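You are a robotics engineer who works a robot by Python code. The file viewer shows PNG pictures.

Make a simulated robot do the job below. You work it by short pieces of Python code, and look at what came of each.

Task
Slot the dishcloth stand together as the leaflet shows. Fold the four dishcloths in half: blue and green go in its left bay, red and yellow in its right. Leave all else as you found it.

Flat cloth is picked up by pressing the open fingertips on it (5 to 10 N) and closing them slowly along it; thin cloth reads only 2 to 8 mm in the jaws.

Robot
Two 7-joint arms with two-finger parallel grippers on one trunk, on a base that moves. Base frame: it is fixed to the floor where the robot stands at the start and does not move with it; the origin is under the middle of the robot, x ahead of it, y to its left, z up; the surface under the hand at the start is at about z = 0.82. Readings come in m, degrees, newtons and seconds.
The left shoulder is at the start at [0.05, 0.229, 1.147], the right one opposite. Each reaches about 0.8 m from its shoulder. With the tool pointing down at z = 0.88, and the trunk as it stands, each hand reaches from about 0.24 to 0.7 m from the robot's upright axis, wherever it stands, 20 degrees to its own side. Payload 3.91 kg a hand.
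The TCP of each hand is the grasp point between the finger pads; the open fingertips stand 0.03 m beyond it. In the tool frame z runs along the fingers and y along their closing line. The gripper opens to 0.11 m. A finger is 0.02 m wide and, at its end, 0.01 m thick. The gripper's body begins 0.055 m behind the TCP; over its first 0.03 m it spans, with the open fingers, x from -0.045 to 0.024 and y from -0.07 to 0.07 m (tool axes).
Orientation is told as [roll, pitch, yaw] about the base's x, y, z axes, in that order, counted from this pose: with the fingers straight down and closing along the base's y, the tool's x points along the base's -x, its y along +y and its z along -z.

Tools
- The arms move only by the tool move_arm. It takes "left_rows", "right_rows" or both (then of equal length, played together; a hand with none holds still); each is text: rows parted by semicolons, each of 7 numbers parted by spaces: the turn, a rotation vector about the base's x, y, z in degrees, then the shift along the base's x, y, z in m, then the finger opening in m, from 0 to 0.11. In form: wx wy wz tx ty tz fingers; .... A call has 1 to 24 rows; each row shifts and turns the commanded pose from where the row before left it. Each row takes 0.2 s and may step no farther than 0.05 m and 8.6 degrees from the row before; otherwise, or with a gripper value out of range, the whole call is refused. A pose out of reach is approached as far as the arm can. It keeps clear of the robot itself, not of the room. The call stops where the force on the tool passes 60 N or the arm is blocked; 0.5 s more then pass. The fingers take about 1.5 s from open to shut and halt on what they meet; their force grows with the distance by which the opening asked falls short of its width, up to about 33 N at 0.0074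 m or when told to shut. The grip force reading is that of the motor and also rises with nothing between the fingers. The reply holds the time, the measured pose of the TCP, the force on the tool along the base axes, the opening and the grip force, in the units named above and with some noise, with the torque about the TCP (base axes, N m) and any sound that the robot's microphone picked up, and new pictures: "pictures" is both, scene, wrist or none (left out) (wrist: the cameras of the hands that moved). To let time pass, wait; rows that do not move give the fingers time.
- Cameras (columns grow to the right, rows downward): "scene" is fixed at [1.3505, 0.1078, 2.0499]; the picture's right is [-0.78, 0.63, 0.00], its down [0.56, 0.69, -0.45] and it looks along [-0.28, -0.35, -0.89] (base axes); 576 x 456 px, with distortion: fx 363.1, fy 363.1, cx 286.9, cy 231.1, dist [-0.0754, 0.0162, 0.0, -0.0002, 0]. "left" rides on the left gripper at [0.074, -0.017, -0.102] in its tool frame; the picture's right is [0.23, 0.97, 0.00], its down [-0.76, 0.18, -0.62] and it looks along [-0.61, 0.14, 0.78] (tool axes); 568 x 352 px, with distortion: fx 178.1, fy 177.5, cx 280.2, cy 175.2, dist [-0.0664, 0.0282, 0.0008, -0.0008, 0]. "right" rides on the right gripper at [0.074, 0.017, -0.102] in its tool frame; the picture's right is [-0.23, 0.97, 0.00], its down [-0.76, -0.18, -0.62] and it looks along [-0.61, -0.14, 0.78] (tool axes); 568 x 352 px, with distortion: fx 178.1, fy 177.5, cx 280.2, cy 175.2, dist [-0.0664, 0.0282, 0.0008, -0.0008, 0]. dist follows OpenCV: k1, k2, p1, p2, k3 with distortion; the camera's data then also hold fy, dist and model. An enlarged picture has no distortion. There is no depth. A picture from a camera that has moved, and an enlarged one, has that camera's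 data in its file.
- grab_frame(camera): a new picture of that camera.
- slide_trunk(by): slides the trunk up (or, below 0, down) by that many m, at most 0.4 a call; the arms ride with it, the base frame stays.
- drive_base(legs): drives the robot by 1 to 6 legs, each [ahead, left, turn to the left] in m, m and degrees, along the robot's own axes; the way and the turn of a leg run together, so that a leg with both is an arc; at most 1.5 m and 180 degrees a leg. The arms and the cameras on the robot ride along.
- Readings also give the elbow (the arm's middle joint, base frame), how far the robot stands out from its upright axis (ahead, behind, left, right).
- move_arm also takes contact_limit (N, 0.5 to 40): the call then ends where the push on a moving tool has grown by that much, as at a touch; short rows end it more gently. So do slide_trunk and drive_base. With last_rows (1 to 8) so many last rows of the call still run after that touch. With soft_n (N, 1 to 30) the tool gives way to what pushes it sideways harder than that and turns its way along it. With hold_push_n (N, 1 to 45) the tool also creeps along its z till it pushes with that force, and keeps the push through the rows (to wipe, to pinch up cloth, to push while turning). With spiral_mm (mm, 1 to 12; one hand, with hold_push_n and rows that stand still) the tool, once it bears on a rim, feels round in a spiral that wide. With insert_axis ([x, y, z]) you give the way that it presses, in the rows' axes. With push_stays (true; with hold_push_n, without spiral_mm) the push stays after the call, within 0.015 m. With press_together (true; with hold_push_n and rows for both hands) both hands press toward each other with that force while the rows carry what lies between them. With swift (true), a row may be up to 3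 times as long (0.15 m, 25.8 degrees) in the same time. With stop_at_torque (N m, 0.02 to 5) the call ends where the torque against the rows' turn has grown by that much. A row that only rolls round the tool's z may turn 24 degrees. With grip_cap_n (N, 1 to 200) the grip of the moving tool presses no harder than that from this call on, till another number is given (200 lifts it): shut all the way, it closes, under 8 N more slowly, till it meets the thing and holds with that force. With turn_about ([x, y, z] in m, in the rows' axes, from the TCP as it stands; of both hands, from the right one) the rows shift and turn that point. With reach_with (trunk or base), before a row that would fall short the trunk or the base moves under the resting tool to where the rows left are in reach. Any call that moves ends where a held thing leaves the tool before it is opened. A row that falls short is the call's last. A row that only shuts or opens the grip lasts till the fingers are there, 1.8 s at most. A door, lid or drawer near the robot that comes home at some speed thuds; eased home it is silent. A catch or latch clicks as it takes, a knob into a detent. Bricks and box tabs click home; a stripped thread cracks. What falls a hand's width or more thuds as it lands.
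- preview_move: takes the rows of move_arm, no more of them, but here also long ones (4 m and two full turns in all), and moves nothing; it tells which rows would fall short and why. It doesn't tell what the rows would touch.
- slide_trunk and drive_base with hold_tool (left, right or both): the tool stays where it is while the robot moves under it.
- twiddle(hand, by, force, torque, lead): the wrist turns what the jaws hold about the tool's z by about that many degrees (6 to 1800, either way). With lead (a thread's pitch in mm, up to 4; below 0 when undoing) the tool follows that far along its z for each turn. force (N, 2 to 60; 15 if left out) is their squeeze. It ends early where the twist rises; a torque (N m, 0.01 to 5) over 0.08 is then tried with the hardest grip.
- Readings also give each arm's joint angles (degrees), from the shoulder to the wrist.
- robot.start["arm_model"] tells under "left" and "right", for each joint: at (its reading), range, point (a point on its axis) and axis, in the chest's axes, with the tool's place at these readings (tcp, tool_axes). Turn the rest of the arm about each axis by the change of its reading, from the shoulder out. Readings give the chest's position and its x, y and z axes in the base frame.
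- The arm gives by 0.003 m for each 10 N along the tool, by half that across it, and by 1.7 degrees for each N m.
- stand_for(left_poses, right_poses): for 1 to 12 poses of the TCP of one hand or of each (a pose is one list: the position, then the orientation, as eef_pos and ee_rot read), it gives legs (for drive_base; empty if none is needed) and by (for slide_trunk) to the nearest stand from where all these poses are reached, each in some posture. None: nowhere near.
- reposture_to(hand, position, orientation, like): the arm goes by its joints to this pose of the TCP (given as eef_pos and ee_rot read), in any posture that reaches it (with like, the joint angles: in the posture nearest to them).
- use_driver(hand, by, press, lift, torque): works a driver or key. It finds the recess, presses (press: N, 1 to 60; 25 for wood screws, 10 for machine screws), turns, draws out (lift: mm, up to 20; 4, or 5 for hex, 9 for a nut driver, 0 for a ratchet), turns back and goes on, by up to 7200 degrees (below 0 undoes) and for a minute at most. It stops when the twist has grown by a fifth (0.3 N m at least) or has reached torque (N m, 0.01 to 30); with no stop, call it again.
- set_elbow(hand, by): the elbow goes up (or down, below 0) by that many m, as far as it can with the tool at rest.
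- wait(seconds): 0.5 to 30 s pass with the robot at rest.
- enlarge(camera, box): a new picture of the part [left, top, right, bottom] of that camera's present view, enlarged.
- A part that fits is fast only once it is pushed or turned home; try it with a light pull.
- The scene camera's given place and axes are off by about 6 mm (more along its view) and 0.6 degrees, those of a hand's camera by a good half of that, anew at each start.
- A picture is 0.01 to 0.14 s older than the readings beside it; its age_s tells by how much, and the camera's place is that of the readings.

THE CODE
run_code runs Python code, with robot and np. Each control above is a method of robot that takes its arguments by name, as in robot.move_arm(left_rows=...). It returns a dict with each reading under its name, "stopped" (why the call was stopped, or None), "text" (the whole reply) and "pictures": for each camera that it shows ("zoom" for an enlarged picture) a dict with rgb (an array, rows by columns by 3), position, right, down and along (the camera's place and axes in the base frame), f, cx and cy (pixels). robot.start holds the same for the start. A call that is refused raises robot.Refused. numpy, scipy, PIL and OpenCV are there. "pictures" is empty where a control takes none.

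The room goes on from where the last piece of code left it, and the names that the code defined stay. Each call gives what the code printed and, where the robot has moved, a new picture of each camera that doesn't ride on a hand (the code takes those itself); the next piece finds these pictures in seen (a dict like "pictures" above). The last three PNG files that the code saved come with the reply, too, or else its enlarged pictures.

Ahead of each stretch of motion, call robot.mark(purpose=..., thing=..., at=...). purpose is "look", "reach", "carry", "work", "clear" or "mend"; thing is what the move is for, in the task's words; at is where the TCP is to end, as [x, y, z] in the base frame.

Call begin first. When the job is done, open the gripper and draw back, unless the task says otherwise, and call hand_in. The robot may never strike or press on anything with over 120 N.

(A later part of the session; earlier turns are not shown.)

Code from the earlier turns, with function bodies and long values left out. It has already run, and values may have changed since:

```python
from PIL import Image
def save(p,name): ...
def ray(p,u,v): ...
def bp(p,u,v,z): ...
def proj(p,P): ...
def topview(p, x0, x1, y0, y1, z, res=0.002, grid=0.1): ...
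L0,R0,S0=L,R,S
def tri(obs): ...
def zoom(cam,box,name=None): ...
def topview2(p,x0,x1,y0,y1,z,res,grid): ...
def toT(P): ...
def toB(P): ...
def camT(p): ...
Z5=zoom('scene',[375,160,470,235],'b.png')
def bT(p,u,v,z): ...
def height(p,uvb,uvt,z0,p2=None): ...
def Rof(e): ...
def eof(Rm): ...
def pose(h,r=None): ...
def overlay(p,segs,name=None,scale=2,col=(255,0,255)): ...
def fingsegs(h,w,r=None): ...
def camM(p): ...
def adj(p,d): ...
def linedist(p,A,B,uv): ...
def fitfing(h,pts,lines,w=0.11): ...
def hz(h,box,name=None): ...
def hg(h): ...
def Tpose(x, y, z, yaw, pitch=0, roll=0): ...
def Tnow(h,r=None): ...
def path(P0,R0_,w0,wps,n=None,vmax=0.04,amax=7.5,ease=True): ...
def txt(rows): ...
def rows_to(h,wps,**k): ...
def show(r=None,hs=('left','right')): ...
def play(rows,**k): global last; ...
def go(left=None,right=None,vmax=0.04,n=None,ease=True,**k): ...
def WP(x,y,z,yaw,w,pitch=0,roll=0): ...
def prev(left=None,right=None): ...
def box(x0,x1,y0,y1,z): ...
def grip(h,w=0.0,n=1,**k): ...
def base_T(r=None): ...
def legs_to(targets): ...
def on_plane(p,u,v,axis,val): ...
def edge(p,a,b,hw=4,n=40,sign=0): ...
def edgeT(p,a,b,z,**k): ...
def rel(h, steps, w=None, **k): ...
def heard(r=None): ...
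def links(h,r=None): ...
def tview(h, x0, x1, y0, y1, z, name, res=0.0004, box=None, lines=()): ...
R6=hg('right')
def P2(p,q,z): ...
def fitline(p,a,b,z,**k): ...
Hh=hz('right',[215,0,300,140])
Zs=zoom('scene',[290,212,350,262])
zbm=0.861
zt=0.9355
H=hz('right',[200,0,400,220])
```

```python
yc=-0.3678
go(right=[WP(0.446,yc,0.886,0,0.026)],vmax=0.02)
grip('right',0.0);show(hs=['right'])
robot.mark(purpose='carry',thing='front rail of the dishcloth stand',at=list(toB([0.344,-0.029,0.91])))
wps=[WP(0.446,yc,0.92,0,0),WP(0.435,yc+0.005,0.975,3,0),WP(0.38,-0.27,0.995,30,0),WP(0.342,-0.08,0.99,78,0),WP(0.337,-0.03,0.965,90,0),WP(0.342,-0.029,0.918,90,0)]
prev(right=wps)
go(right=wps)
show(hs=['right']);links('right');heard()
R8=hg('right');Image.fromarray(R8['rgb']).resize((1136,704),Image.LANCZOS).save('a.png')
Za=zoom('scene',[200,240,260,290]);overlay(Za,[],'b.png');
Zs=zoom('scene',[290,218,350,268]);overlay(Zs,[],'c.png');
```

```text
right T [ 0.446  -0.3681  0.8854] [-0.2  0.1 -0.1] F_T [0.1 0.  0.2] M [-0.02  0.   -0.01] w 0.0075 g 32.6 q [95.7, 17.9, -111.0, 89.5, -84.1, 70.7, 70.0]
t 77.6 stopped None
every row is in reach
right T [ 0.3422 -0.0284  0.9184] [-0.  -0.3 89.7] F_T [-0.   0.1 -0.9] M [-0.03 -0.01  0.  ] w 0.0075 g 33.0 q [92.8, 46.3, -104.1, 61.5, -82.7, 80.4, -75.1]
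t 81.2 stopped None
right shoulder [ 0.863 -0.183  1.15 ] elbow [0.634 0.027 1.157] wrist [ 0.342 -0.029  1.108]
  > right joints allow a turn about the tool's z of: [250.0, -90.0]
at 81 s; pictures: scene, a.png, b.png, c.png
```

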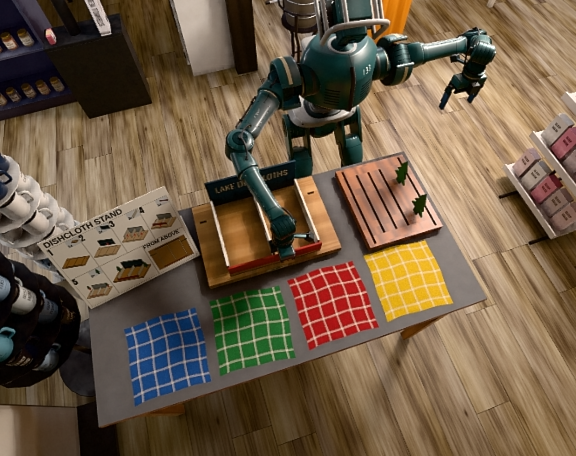

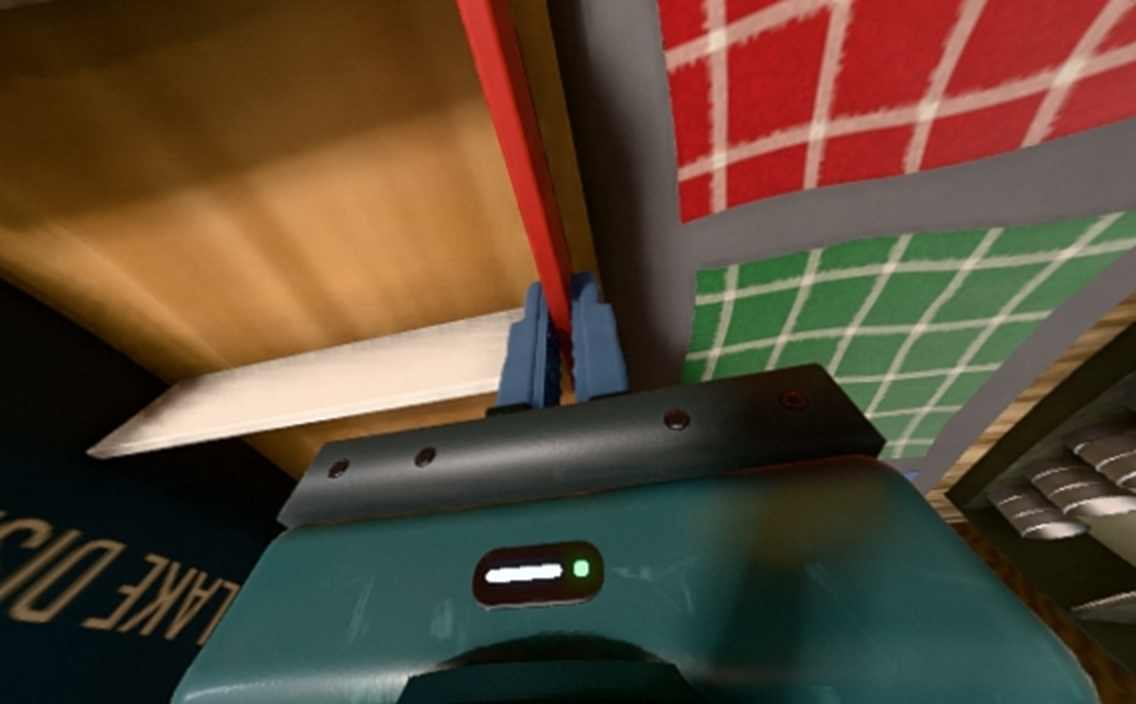

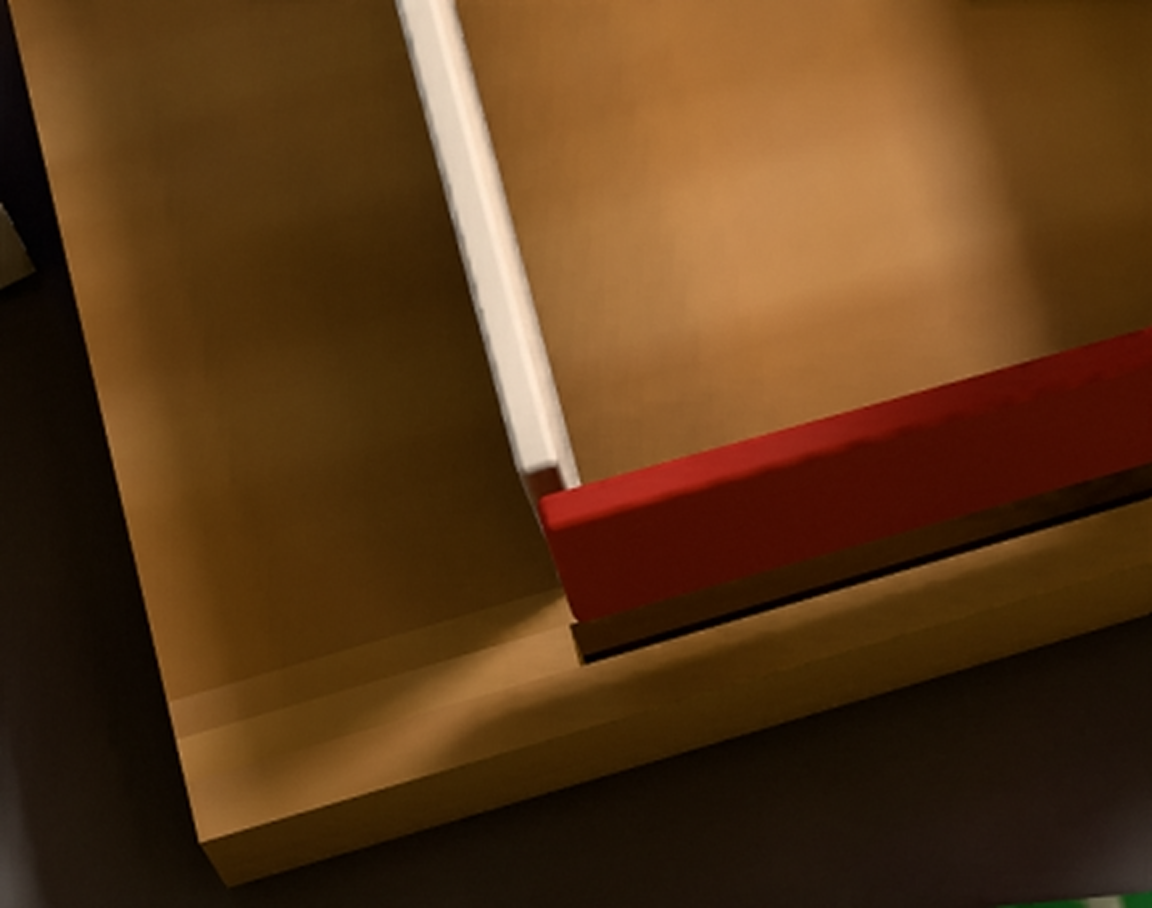

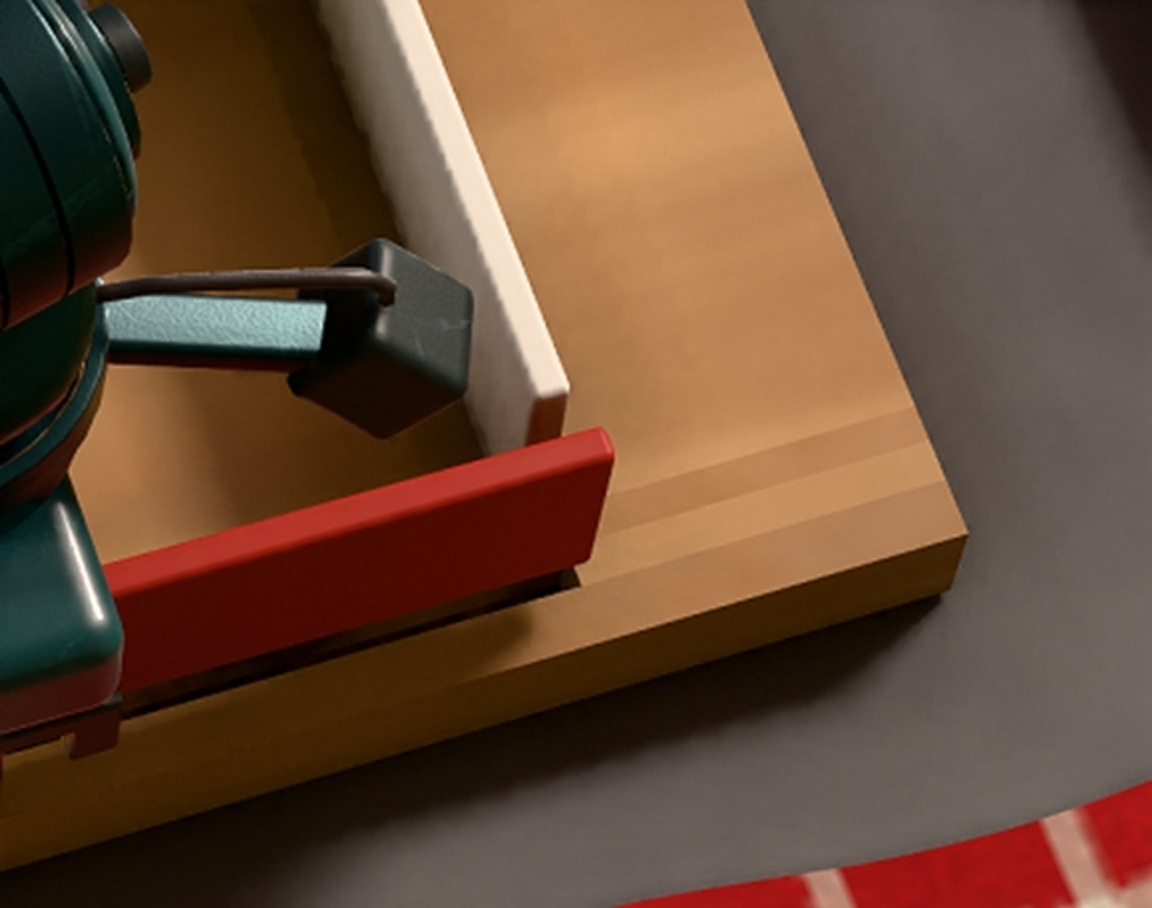

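```python
zbm=0.830+0.033;zt=0.8805+0.033
print('left end: bottom',bT(Za,576/2,624/2,zbm),'top',bT(Za,546/2,533/2,zt),'slot',bT(Za,581/2,665/2,.848))
print('right end: bottom',bT(Zs,589/2,561/2,zbm),'top',bT(Zs,616/2,458/2,zt),'slot',bT(Zs,582/2,586/2,.848))
print('L rail',edgeT(Za,(292,311),(574,232),zbm,hw=3),'slot',edgeT(Za,(294,331),(574,250),.848,hw=2.5))
print('R rail',edgeT(Zs,(64,346),(290,282),zbm,hw=3),'slot',edgeT(Zs,(64,359),(288,294),.848,hw=2.5))
Hh=hz('right',[215,0,300,140]);overlay(Hh,[],'b.png');
```

```text
left end: bottom [0.3467 0.1652 0.863 ] top [0.3456 0.1638 0.9135] slot [0.3442 0.1669 0.848 ]
right end: bottom [ 0.3432 -0.1677  0.863 ] top [ 0.3419 -0.1683  0.9135] slot [ 0.3444 -0.168   0.848 ]
L rail (array([0.3468, 0.1636, 0.863 ]), array([0.3456, 0.0521, 0.863 ]), -0.61, 0.06, 40) slot (array([0.3443, 0.1655, 0.848 ]), array([0.3445, 0.0534, 0.848 ]), 0.08, 0.02, 40)
R rail (array([ 0.3442, -0.0724,  0.863 ]), array([ 0.3432, -0.1658,  0.863 ]), -0.63, 0.06, 40) slot (array([ 0.3446, -0.0729,  0.848 ]), array([ 0.3446, -0.1668,  0.848 ]), 0.05, 0.04, 40)
at 81 s; pictures: b.png
```

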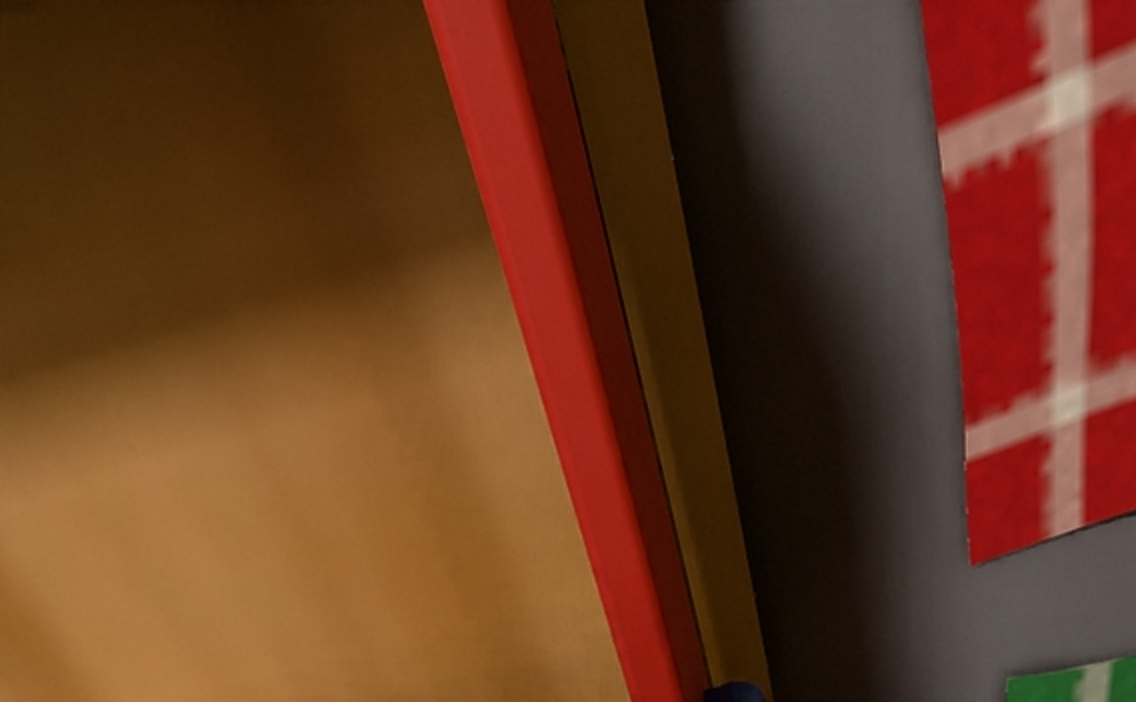

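```python
print('rail bottom',edgeT(Hh,(275,0),(353,340),zbm,hw=2.5,sign=0))
print('rail top back',edgeT(Hh,(212,0),(315,350),zt,hw=2.5))
print('slot edge',edgeT(Hh,(278,5),(354.5,340),.848,hw=1.5,sign=-1),edgeT(Hh,(278,5),(354.5,340),.848,hw=1.5,sign=1))
print('board edge',edgeT(Hh,(323,0),(387,345),.848,hw=2.5))
print('scene board edge',edgeT(Zs,(20,427),(480,268),.848,hw=4))
print('scene top back edge',edgeT(Za,(275,248),(574,165),zt,hw=3),edgeT(Zs,(56,283),(298,214),zt,hw=3))
```

```text
rail bottom (array([ 0.3386, -0.1274,  0.863 ]), array([ 0.3381, -0.0271,  0.863 ]), 0.25, 0.52, 40)
rail top back (array([ 0.3459, -0.1228,  0.9135]), array([ 0.3464, -0.0512,  0.9135]), -0.41, 0.08, 40)
slot edge (array([ 0.3391, -0.1284,  0.848 ]), array([ 0.3395, -0.0196,  0.848 ]), -0.2, 0.05, 40) (array([ 0.3395, -0.1284,  0.848 ]), array([ 0.3405, -0.0196,  0.848 ]), -0.55, 0.03, 40)
board edge (array([ 0.3265, -0.1264,  0.848 ]), array([ 0.3268, -0.0138,  0.848 ]), -0.17, 0.03, 39)
scene board edge (array([ 0.3208, -0.0476,  0.848 ]), array([ 0.3336, -0.2439,  0.848 ]), 3.73, 1.95, 40)
scene top back edge (array([0.353 , 0.1614, 0.9135]), array([0.3517, 0.0471, 0.9135]), -0.64, 0.06, 40) (array([ 0.3504, -0.07  ,  0.9135]), array([ 0.3493, -0.1668,  0.9135]), -0.64, 0.05, 40)
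at 81 s; pictures: none, as the robot has not moved
```

```python
robot.mark(purpose='work',thing='front rail of the dishcloth stand',at=list(toB([0.3427,-0.027,0.886])))
rel('right',[(0.0003,0.0008,-0.003,-0.35,0,0.2),(0.0002,0.0005,-0.004,-0.25,0,0.15)]+[(0,0,-0.004)]*9,contact_limit=10);show(hs=['right']);heard()
zoom('scene',[205,215,345,295],'a.png');
```

```text
STOPPED stopped in row 11 (right hand): the force on the tool changed by as much as was asked; the commanded pose now lies on the row's line, as far along as the tool got
right T [ 0.3424 -0.0261  0.8862] [ 0.2  0.9 90. ] F_T [0.9 1.8 1.2] M [-0.16 -0.04 -0.17] w 0.0075 g 33.3 q [88.8, 45.9, -103.6, 59.6, -82.5, 76.7, -77.0]
t 84.0 stopped stopped in row 11 (right hand): the force on the tool changed by as much as was asked; the commanded pose now lies on the row's line, as far along as the tool got
  > right joints allow a turn about the tool's z of: [250.0, -90.0]
  > stopped in row 11 (right hand): the force on the tool changed by as much as was asked; the commanded pose now lies on the row's line, as far along as the tool got
at 84 s; pictures: scene, a.png
```

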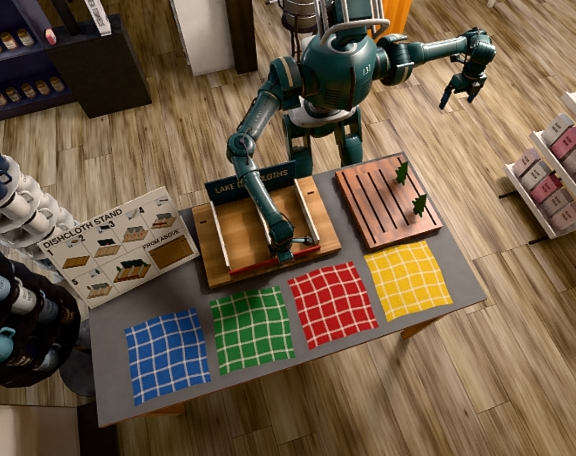

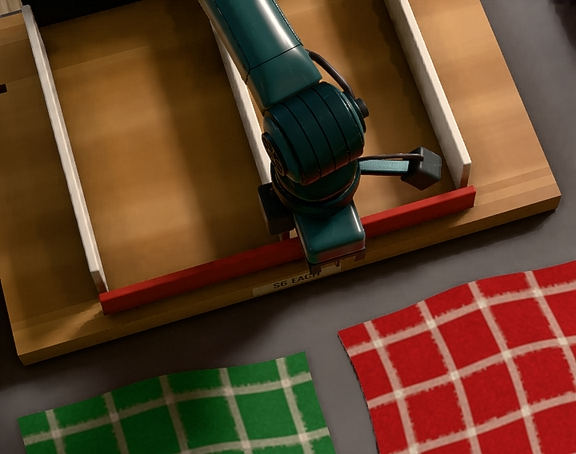

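```python
o1,r1=ray(R6,716/2,152/2);_,r2=ray(R6,1085/2,690/2);nrm=np.cross(r1,r2)
for uv in[(498/2.5,635/2.5),(411/2.5,466/2.5)]:
    o,r=ray(S0,*uv);print(toT(o+r*((o1-o)@nrm)/(r@nrm)))
prev(right=[WP(0.343,-0.027,0.95,90,0.028),WP(0.38,-0.15,1.02,65,0.028),WP(0.51,-0.48,1.05,10,0.028),WP(0.535,-0.566,1.025,0,0.028),WP(0.535,-0.566,0.965,0,0.028)])
print(Tnow('left'))
prev(left=[WP(0.5,-0.65,1.08,180,0.028),WP(0.385,-0.566,1.025,180,0.028),WP(0.385,-0.566,0.965,180,0.028),WP(0.385,-0.566,1.02,180,0.028),WP(0.5,-0.35,1.02,230,0.028),WP(0.584,-0.215,1.0,270,0.028),WP(0.584,-0.215,0.965,270,0.028)])
```

```text
[0.4707 0.2559 0.8298]
[0.5982 0.2828 1.1034]
every row is in reach
(array([ 0.6344, -0.7766,  1.1288]), array([  -0.3 ,    0.1 , -179.56]))
every row is in reach
at 84 s; pictures: scene
```

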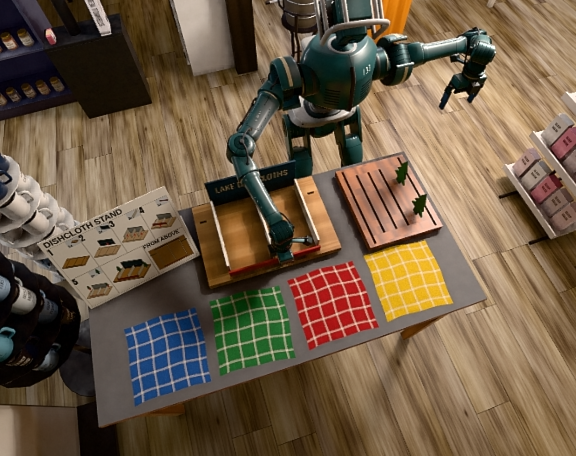

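```python
wps=[WP(0.3425,-0.027,0.94,90,0.028),WP(0.37,-0.12,1.0,68,0.028,pitch=-3),WP(0.50,-0.46,1.05,10,0.028,pitch=-11),WP(0.527,-0.5655,1.025,0,0.028,pitch=-12)]
prev(right=wps+[WP(0.533,-0.566,0.968,0,0.028,pitch=-12)])
rel('right',[(0,0,-0.004)]*2+[(0,0,0)]*1);show(hs=['right']);heard()
robot.mark(purpose='clear',thing='front rail of the dishcloth stand',at=list(toB([0.35,-0.05,0.96])))
rel('right',[(0,0,0.007)],w=0.028)
robot.mark(purpose='reach',thing='first tree of the dishcloth stand',at=list(toB([0.533,-0.566,0.968])))
go(right=wps)
show(hs=['right']);links('right');heard()
H=hz('right',[200,0,400,220]);overlay(H,[box(0.5215,0.5485,-0.572,-0.563,0.848),box(0.5345,0.5355,-0.570,-0.562,0.98)]+fingsegs('right',0.028),'b.png');
zoom('scene',[360,125,455,235],'c.png');
```

```text
every row is in reach
right T [ 0.3424 -0.0261  0.886 ] [ 0.3  0.9 90. ] F_T [ 3.1  4.3 14.7] M [-0.18 -0.15 -0.13] w 0.0075 g 33.5 q [88.4, 45.7, -103.4, 59.1, -82.5, 76.5, -77.2]
t 84.7 stopped None
  > right joints allow a turn about the tool's z of: [250.0, -90.0]
right T [ 0.5267 -0.5653  1.0256] [ -0.2 -11.8   0.1] F_T [-0.3 -0.2  0. ] M [ 0.02 -0.02  0.01] w 0.0285 g 0.0 q [106.0, -13.9, -99.2, 63.9, -58.8, 88.3, 75.4]
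t 89.5 stopped None
right shoulder [ 0.863 -0.183  1.15 ] elbow [ 0.578 -0.278  1.229] wrist [ 0.488 -0.565  1.212]
  > right joints allow a turn about the tool's z of: [110.0, -250.0]
at 89 s; pictures: scene, b.png, c.png
```

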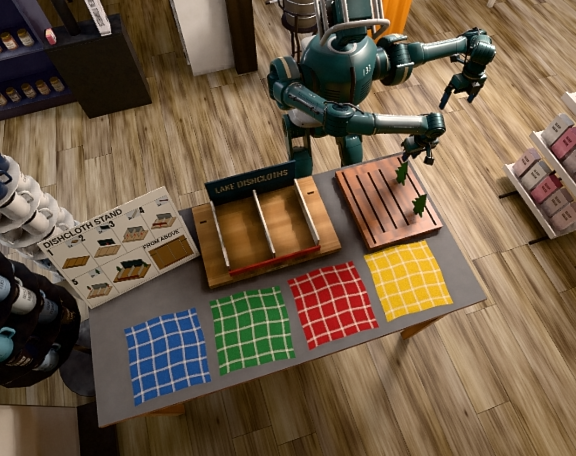

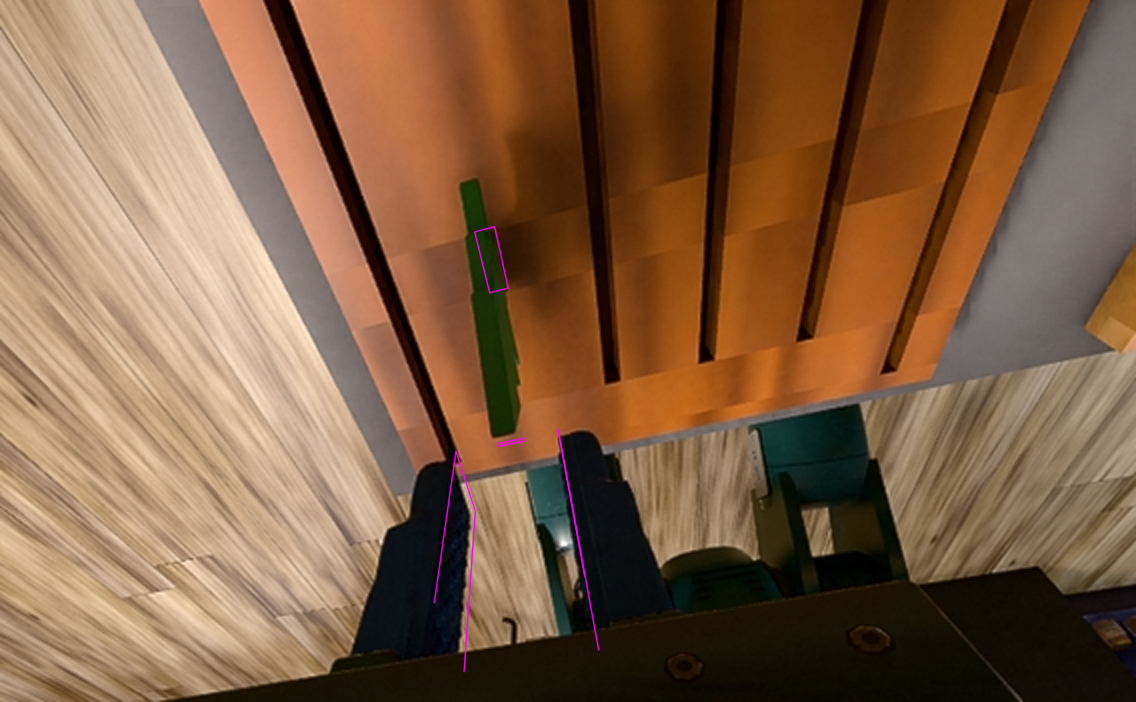

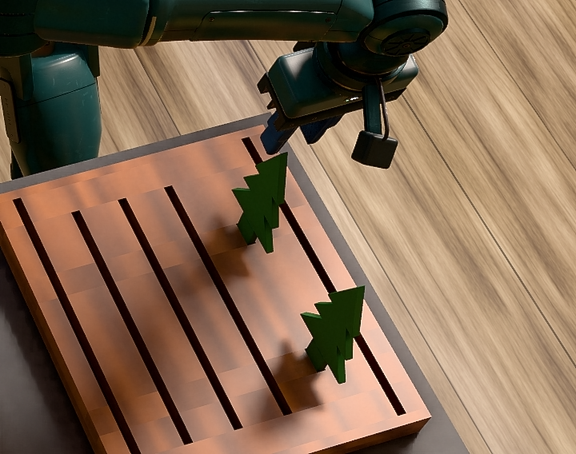

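```python
print('tip',bT(H,503/2,436/2,0.98),'tier',on_plane(Z5,217,249,1,-0.568),on_plane(Z5,274,347,1,-0.568))
go(right=[WP(0.530,-0.567,0.968,0,0.026,pitch=-12)],vmax=0.025)
grip('right',0.0);show(hs=['right'])
robot.mark(purpose='carry',thing='first tree of the dishcloth stand',at=list(toB([0.583,0.21,1.0])))
go(right=[WP(0.530,-0.567,1.0,0,0,pitch=-12),WP(0.528,-0.53,1.055,4,0,pitch=-12),WP(0.525,-0.3,1.075,30,0,pitch=-12)],ease=True)
show(hs=['right']);heard()
wr=[WP(0.55,0.03,1.075,70,0,pitch=-12),WP(0.58,0.19,1.065,90,0,pitch=-12),WP(0.583,0.2095,1.035,90,0,pitch=-12),WP(0.583,0.210,1.002,90,0,pitch=-12)]
wl=[WP(0.48,-0.64,1.08,180,0.05),WP(0.386,-0.568,1.028,180,0.028)]
go(right=wr,left=wl)
show();links('right');heard()
H=hz('right',[200,0,400,220]);overlay(H,[],'a.png');
Zs=zoom('scene',[175,180,245,240]);overlay(Zs,[],'b.png')
HL=hz('left',[170,0,370,220]);overlay(HL,[box(0.3715,0.3985,-0.572,-0.563,0.848),box(0.3845,0.3855,-0.572,-0.564,0.98)]+fingsegs('left',0.028),'c.png');
```

```text
tip [ 0.5325 -0.5675  0.98  ] tier [ 0.425  -0.568   0.8691] [ 0.3467 -0.568   0.8722]
right T [ 0.5299 -0.567   0.9683] [ -0.1 -12.    0. ] F_T [-0.1 -0.3  0. ] M [ 0.03 -0.01  0.01] w 0.0072 g 33.4 q [100.6, -14.5, -103.2, 65.4, -62.0, 82.8, 75.8]
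t 91.3 stopped None
right T [ 0.525  -0.3001  1.0746] [  0.3 -12.2  29.9] F_T [ 0.3 -0.3 -0.3] M [0.04 0.05 0.01] w 0.0072 g 33.0 q [111.5, 30.8, -96.2, 102.7, -63.0, 100.2, 42.2]
t 93.6 stopped None
  > right joints allow a turn about the tool's z of: [160.0, -220.0]
left T [ 0.3859 -0.5679  1.0279] [  -0.1    0.  -179.9] F_T [ 0.1  0.1 -0.2] M [-0.02  0.01  0.01] w 0.027 g 0.0 q [115.0, 27.3, -116.9, 81.1, -65.5, 79.8, -133.9]
right T [0.5831 0.2097 1.0014] [ -0.1 -12.1  89.9] F_T [-0.3  0.2 -0.4] M [-0.02 -0.03 -0.01] w 0.0072 g 32.8 q [117.4, 97.2, -107.4, 92.2, -105.2, 98.9, -96.4]
t 97.2 stopped None
right shoulder [ 0.863 -0.183  1.151] elbow [0.876 0.127 1.137] wrist [0.583 0.17  1.187]
  > left joints allow a turn about the tool's z of: [40.0, -320.0]
  > right joints allow a turn about the tool's z of: [270.0, -70.0]
at 97 s; pictures: scene, a.png, b.png, c.png
```

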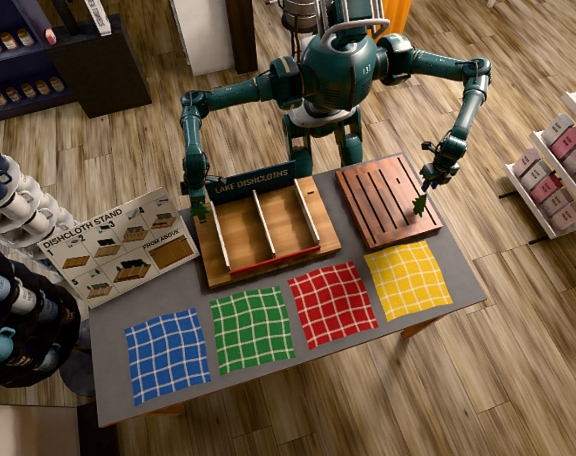

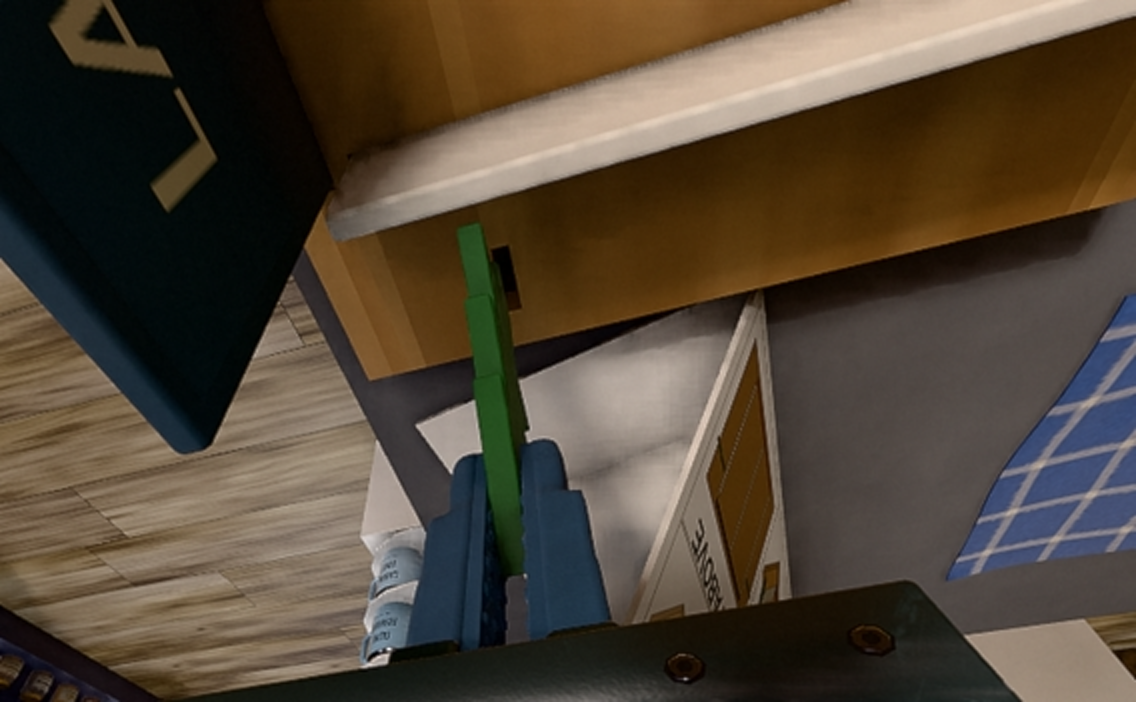

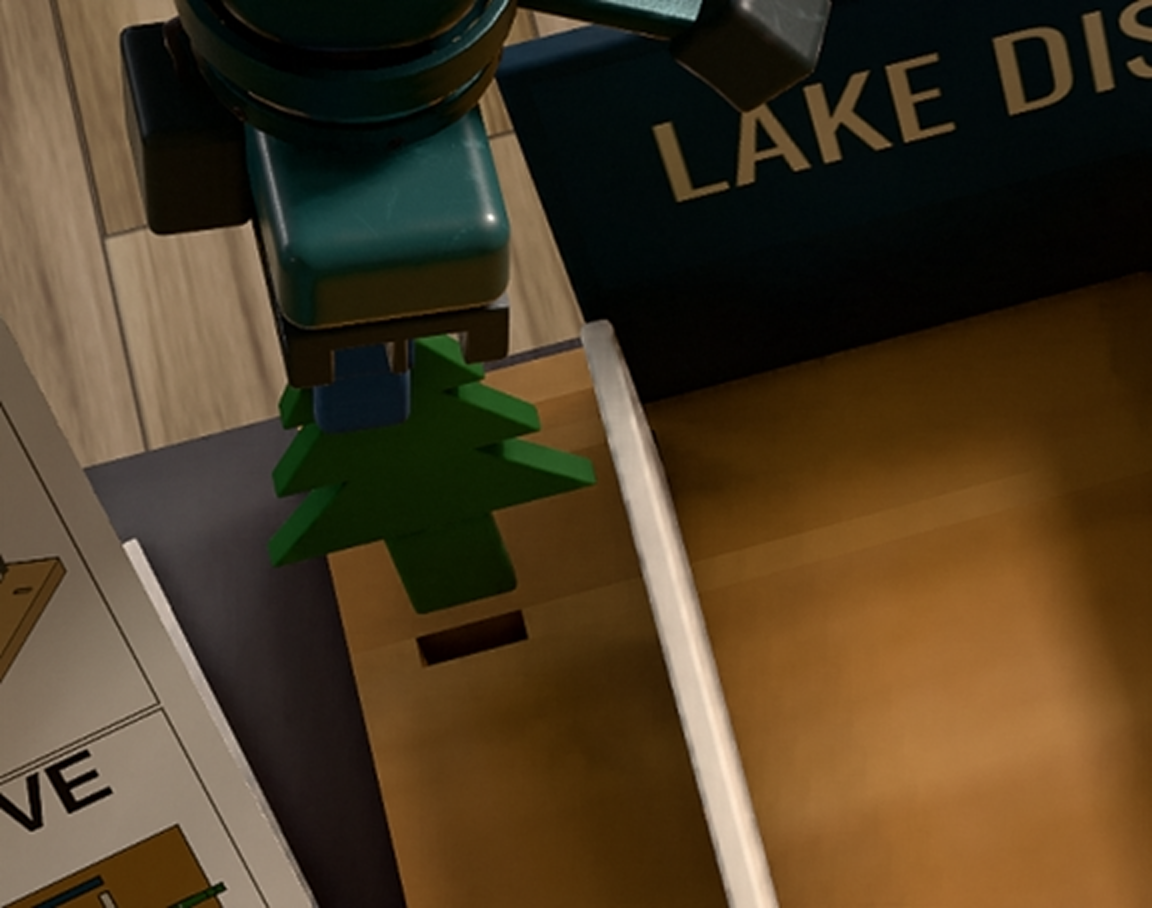

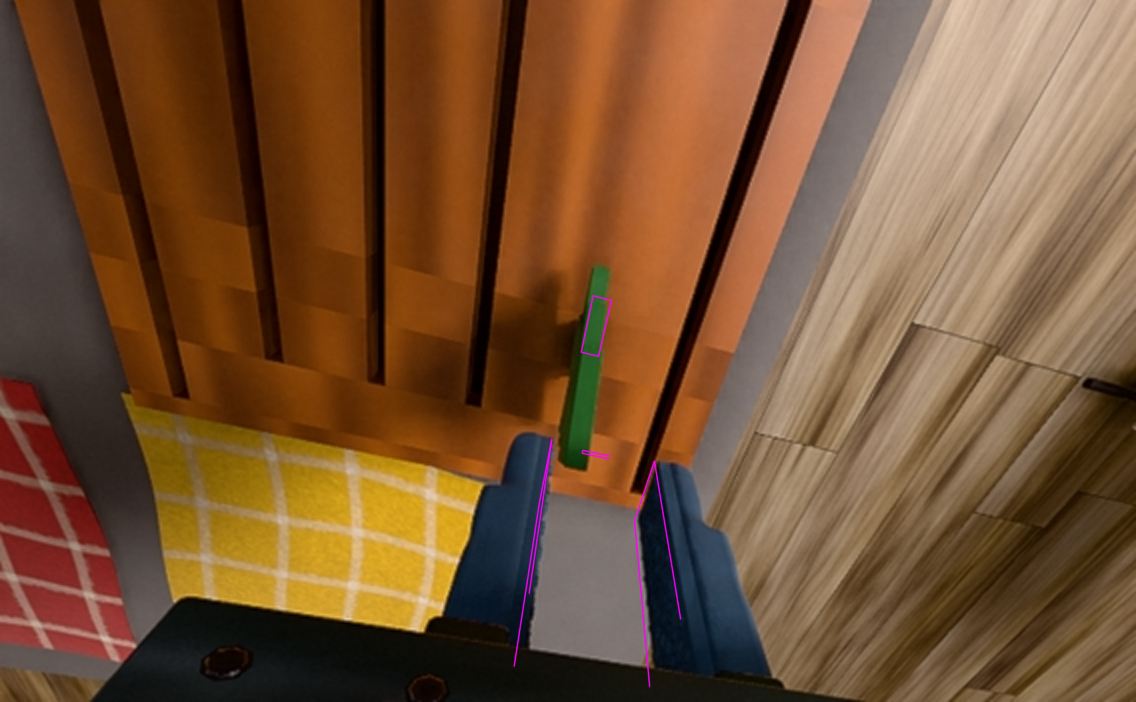

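```python
zbm=0.830+0.033
print('tab bottom',bT(Zs,415/2,616/2,zbm),bT(Zs,519/2,589/2,zbm),'slot front',bT(Zs,423/2,667/2,.848),bT(Zs,528/2,638/2,.848),'back',bT(Zs,416/2,637/2,.848),bT(Zs,522/2,610/2,.848))
Hh=hz('right',[250,55,320,145]);overlay(Hh,[],'a.png')
print('hand: slot',bT(H,510/2,244/2,.848),bT(H,522/2,307/2,.848),'tier corner',bT(H,458/2,229/2,0.903),bT(H,481/2,222/2,0.903),'tier2',bT(H,468/2,298/2,0.935),bT(H,492/2,293/2,0.935))
print('left tip',bT(HL,563/2,467/2,0.98),bT(HL,587/2,470/2,0.98),'tier',bT(HL,593/2,265/2,0.87),bT(HL,610/2,268/2,0.87))
```

```text
tab bottom [0.588  0.2252 0.863 ] [0.5878 0.1992 0.863 ] slot front [0.5822 0.2277 0.848 ] [0.5823 0.2011 0.848 ] back [0.5911 0.2277 0.848 ] [0.5906 0.2009 0.848 ]
hand: slot [0.5745 0.2029 0.848 ] [0.5749 0.2293 0.848 ] tier corner [0.5875 0.1744 0.903 ] [0.5802 0.1742 0.903 ] tier2 [0.5863 0.1811 0.935 ] [0.5796 0.1814 0.935 ]
left tip [ 0.3783 -0.5596  0.98  ] [ 0.379 -0.567  0.98 ] tier [ 0.4149 -0.5598  0.87  ] [ 0.4154 -0.5671  0.87  ]
at 97 s; pictures: a.png
```

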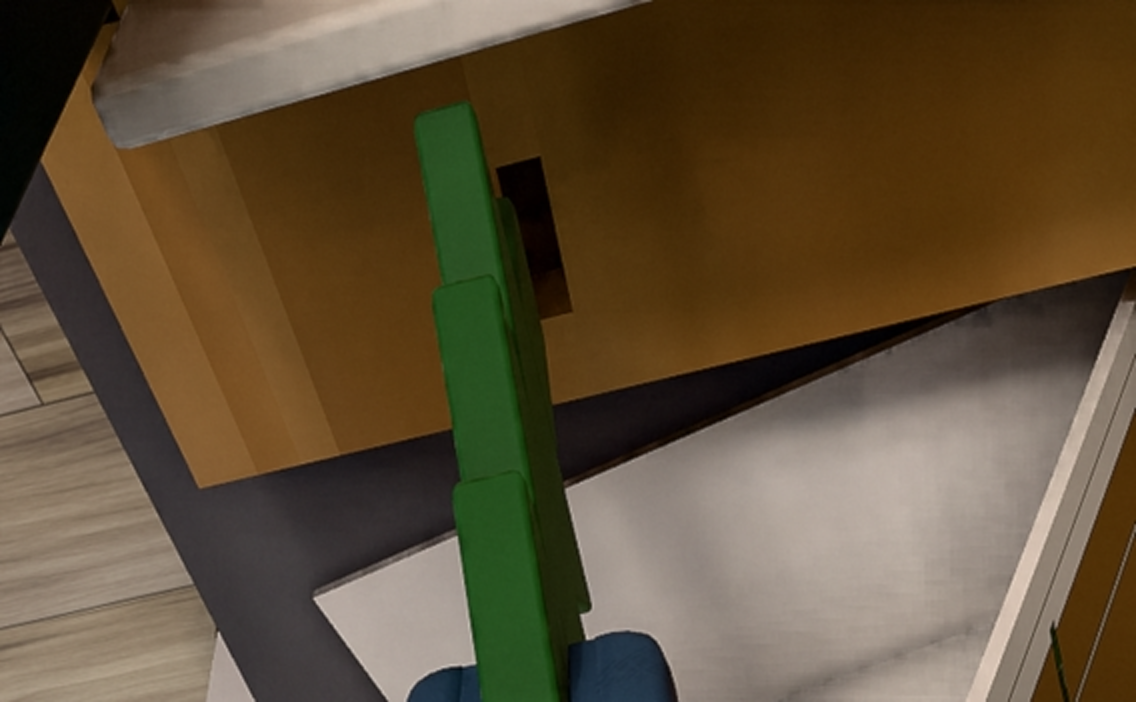

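```python
print(bT(Hh,513/2,199/2,zbm),bT(Hh,541/2,156/2,.848),bT(Hh,497/2,169/2,.848))
robot.mark(purpose='work',thing='first tree of the dishcloth stand',at=list(toB([0.578,0.212,0.968])))
rel('right',[(-0.003,0.0012,-0.003),(-0.002,0.0008,-0.004)]+[(0,0,-0.004)]*9,contact_limit=8);show(hs=['right']);heard()
Zs=zoom('scene',[175,180,245,240]);overlay(Zs,[],'b.png');
```

```text
[0.5803 0.2025 0.863 ] [0.575 0.203 0.848] [0.5826 0.2031 0.848 ]
STOPPED stopped in row 11 (right hand): the force on the tool changed by as much as was asked; the commanded pose now lies on the row's line, as far along as the tool got
right T [0.5779 0.2117 0.9687] [ -0.1 -12.1  89.9] F_T [-0.2  0.1  2.7] M [-0.05  0.   -0.01] w 0.0072 g 33.3 q [113.2, 96.7, -109.9, 91.1, -104.6, 92.3, -95.3]
t 100.0 stopped stopped in row 11 (right hand): the force on the tool changed by as much as was asked; the commanded pose now lies on the row's line, as far along as the tool got
  > right joints allow a turn about the tool's z of: [260.0, -70.0]
  > stopped in row 11 (right hand): the force on the tool changed by as much as was asked; the commanded pose now lies on the row's line, as far along as the tool got
at 100 s; pictures: scene, b.png
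```

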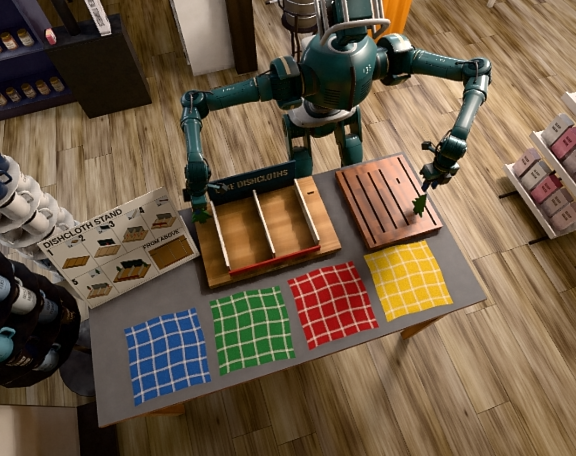

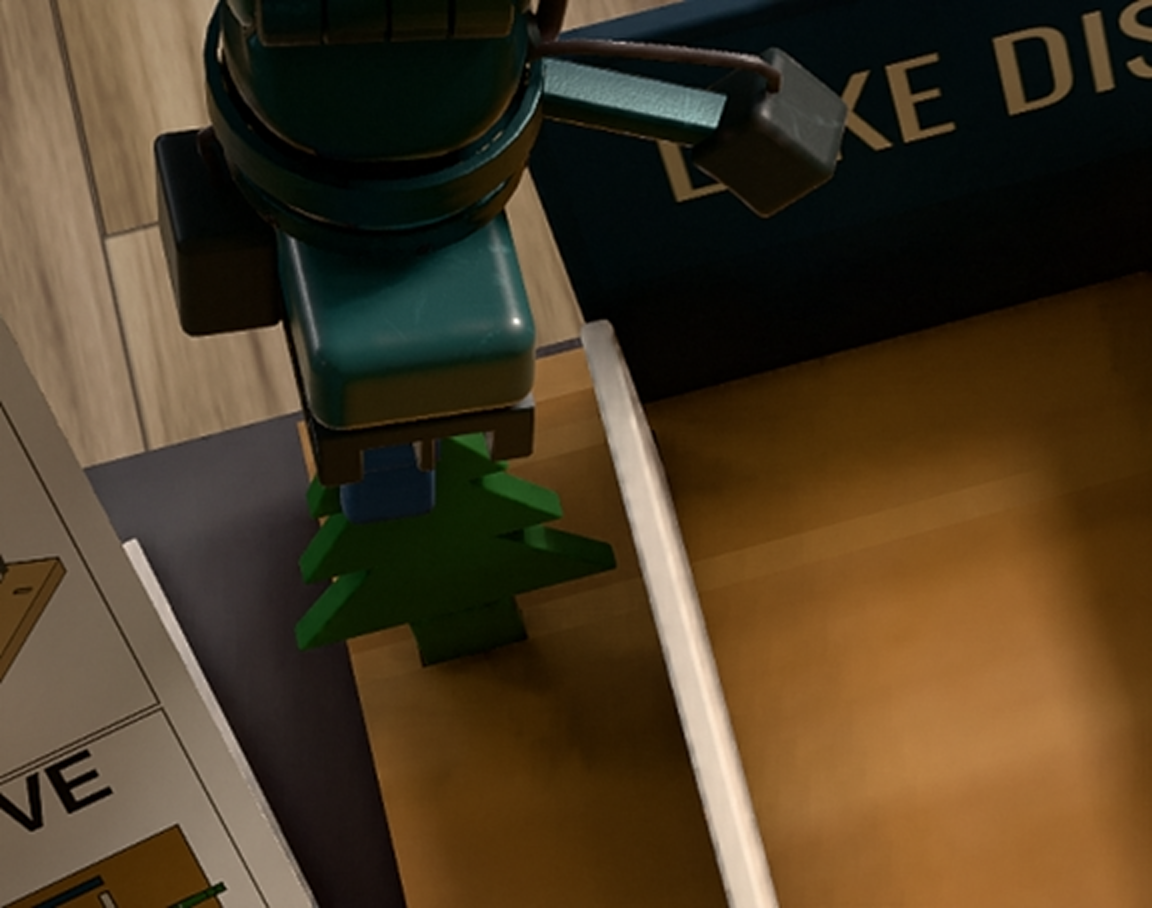

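```python
rel('right',[(0,0,-0.003)]*2+[(0,0,0)]*1);show(hs=['right']);heard()
robot.mark(purpose='clear',thing='first tree of the dishcloth stand',at=list(toB([0.55,0.08,1.08])))
rel('right',[(0,0,0.006)],w=0.028)
go(right=[WP(0.578,0.205,1.01,90,0.028,pitch=-12),WP(0.573,0.18,1.055,86,0.028,pitch=-11),WP(0.55,0.06,1.075,60,0.028,pitch=-4)])
robot.mark(purpose='reach',thing='second tree of the dishcloth stand',at=list(toB([0.378,-0.5633,0.968])))
go(left=[WP(0.3785,-0.5634,1.008,180,0.026),WP(0.378,-0.5633,0.968,180,0.026)],vmax=0.025)
grip('left',0.0);show()
robot.mark(purpose='carry',thing='second tree of the dishcloth stand',at=list(toB([0.582,-0.213,1.0])))
go(left=[WP(0.378,-0.5633,1.005,180,0),WP(0.40,-0.53,1.04,188,0),WP(0.54,-0.30,1.045,252,0),WP(0.578,-0.222,1.03,270,0),WP(0.580,-0.214,1.002,270,0)])
show();links('left');heard()
HL=hz('left',[215,55,325,175]);overlay(HL,[],'a.png');
Zs=zoom('scene',[275,160,345,220]);overlay(Zs,[],'b.png');
```

```text
right T [0.5781 0.2108 0.9686] [ -0.1 -12.3  89.8] F_T [ 1.   1.6 12.9] M [ 0.   -0.15  0.  ] w 0.0072 g 32.6 q [112.9, 96.6, -109.9, 91.2, -104.7, 92.1, -95.1]
t 100.6 stopped None
  > right joints allow a turn about the tool's z of: [260.0, -70.0]
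left T [ 0.378  -0.5633  0.9676] [  -0.1   -0.  -180. ] F_T [-0.1  0.1 -0.1] M [ 0.   -0.01  0.  ] w 0.0072 g 33.0 q [108.4, 25.8, -118.2, 79.7, -69.3, 74.1, -133.4]
right T [0.5498 0.0594 1.0756] [-0.  -4.2 60. ] F_T [ 0.1  0.4 -0.2] M [-0.04 -0.01 -0.01] w 0.0282 g 0.1 q [114.1, 84.9, -94.7, 103.1, -86.3, 111.5, -41.5]
t 105.2 stopped None
left T [ 0.5806 -0.2139  1.0025] [  0.2   0.1 -90. ] F_T [ 0.1 -0.1 -0.2] M [0.   0.02 0.01] w 0.0072 g 33.3 q [100.6, -20.7, -92.2, 72.5, -78.5, 87.3, 2.4]
right T [0.5499 0.0593 1.0757] [ 0.  -4.3 60. ] F_T [-0.   0.1 -0.4] M [-0.01  0.01 -0.01] w 0.0282 g 0.0 q [114.1, 84.9, -94.7, 103.1, -86.3, 111.5, -41.5]
t 109.3 stopped None
left shoulder [ 0.866 -0.641  1.151] elbow [ 0.587 -0.515  1.202] wrist [ 0.58  -0.214  1.192]
  > left joints allow a turn about the tool's z of: [170.0, -170.0]
at 109 s; pictures: scene, a.png, b.png
```

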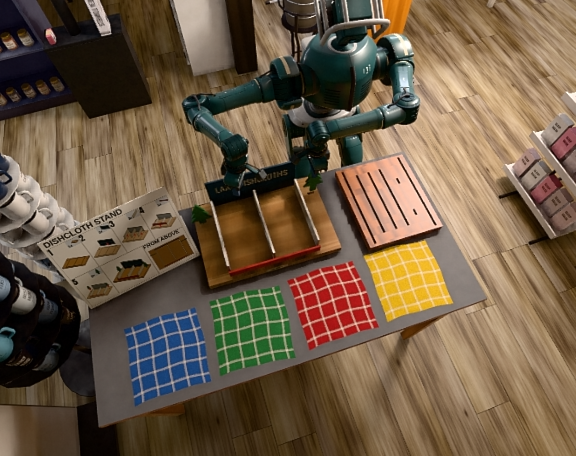

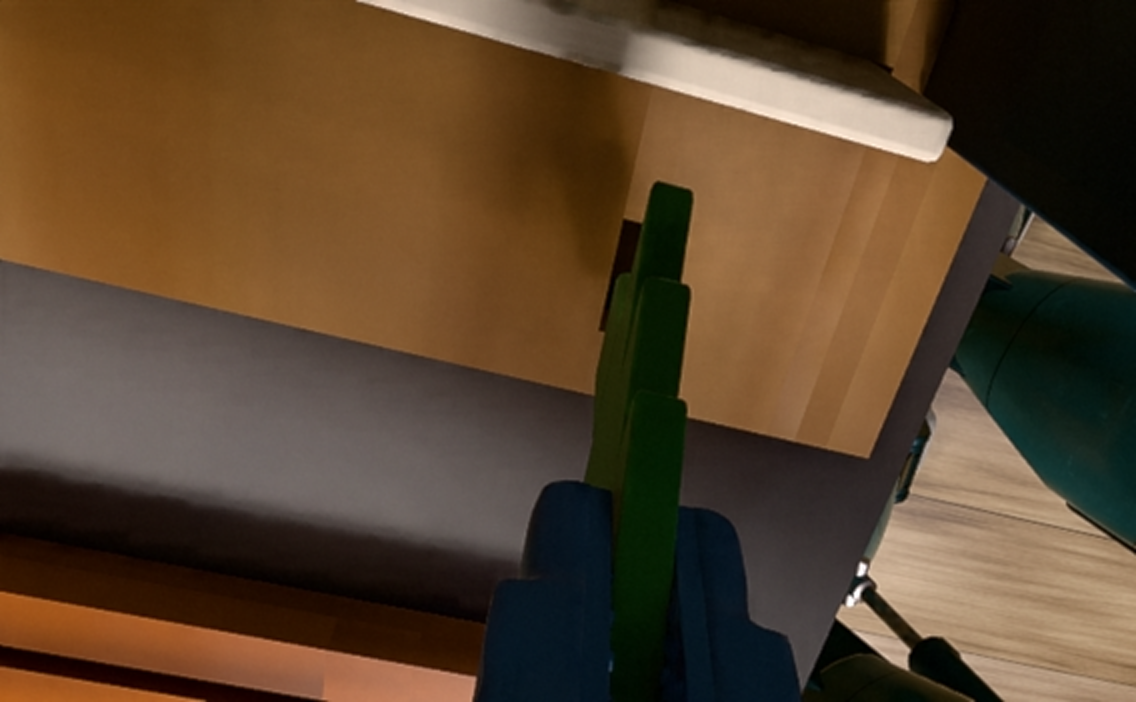

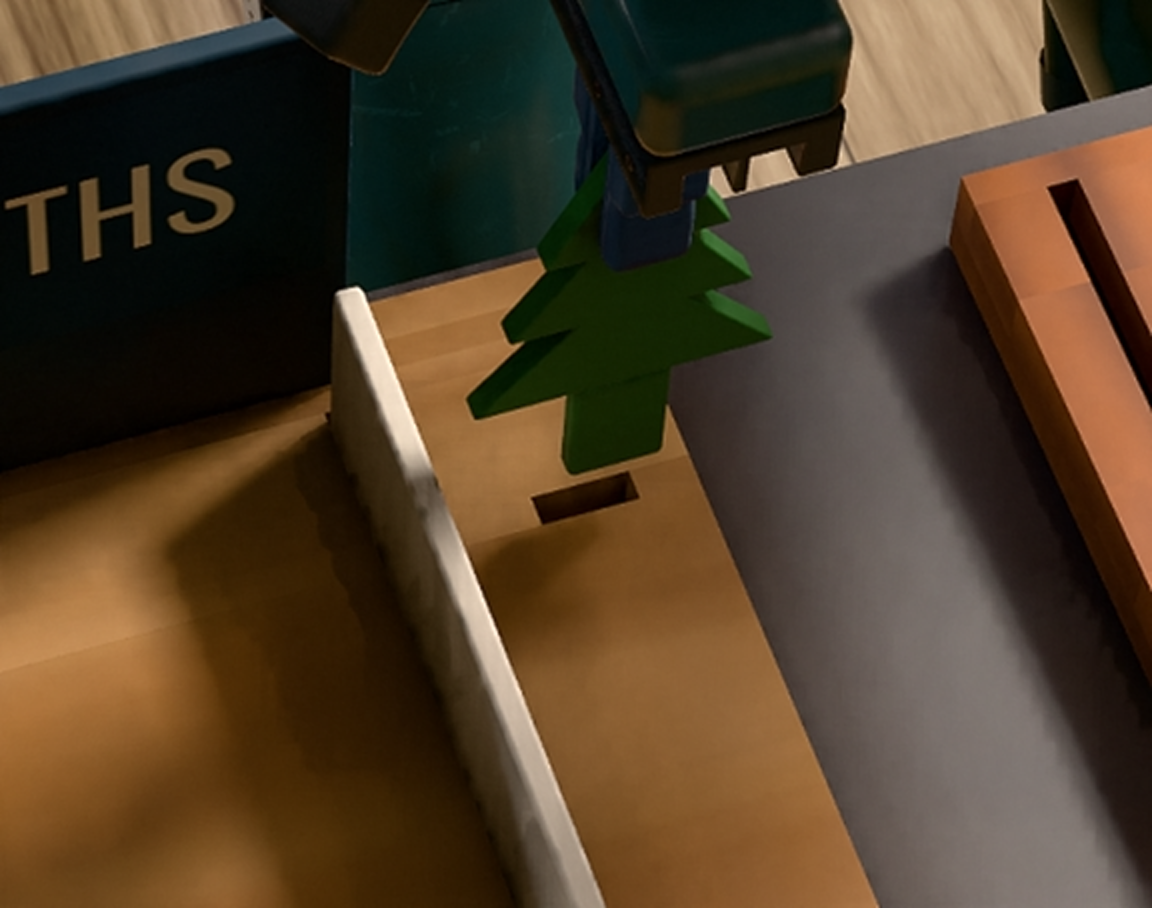

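```python
zbm=0.830+0.0349
print('tab bottom',bT(Zs,567/2,477/2,zbm),bT(Zs,663/2,452/2,zbm),'slot front',bT(Zs,541/2,525/2,.848),bT(Zs,639/2,498/2,.848))
print('hand: tab',bT(HL,618/2,272/2,zbm),'slot',bT(HL,623/2,218/2,.848),bT(HL,599/2,329/2,.848),'tier',bT(HL,651/2,181/2,.905),bT(HL,694/2,190/2,.905))
```

```text
tab bottom [ 0.5846 -0.2089  0.8649] [ 0.5844 -0.2349  0.8649] slot front [ 0.5828 -0.2021  0.848 ] [ 0.5829 -0.2291  0.848 ]
hand: tab [ 0.5792 -0.2053  0.8649] slot [ 0.5787 -0.1978  0.848 ] [ 0.5787 -0.2244  0.848 ] tier [ 0.5789 -0.1777  0.905 ] [ 0.5868 -0.1774  0.905 ]
at 109 s; pictures: none, as the robot has not moved
```

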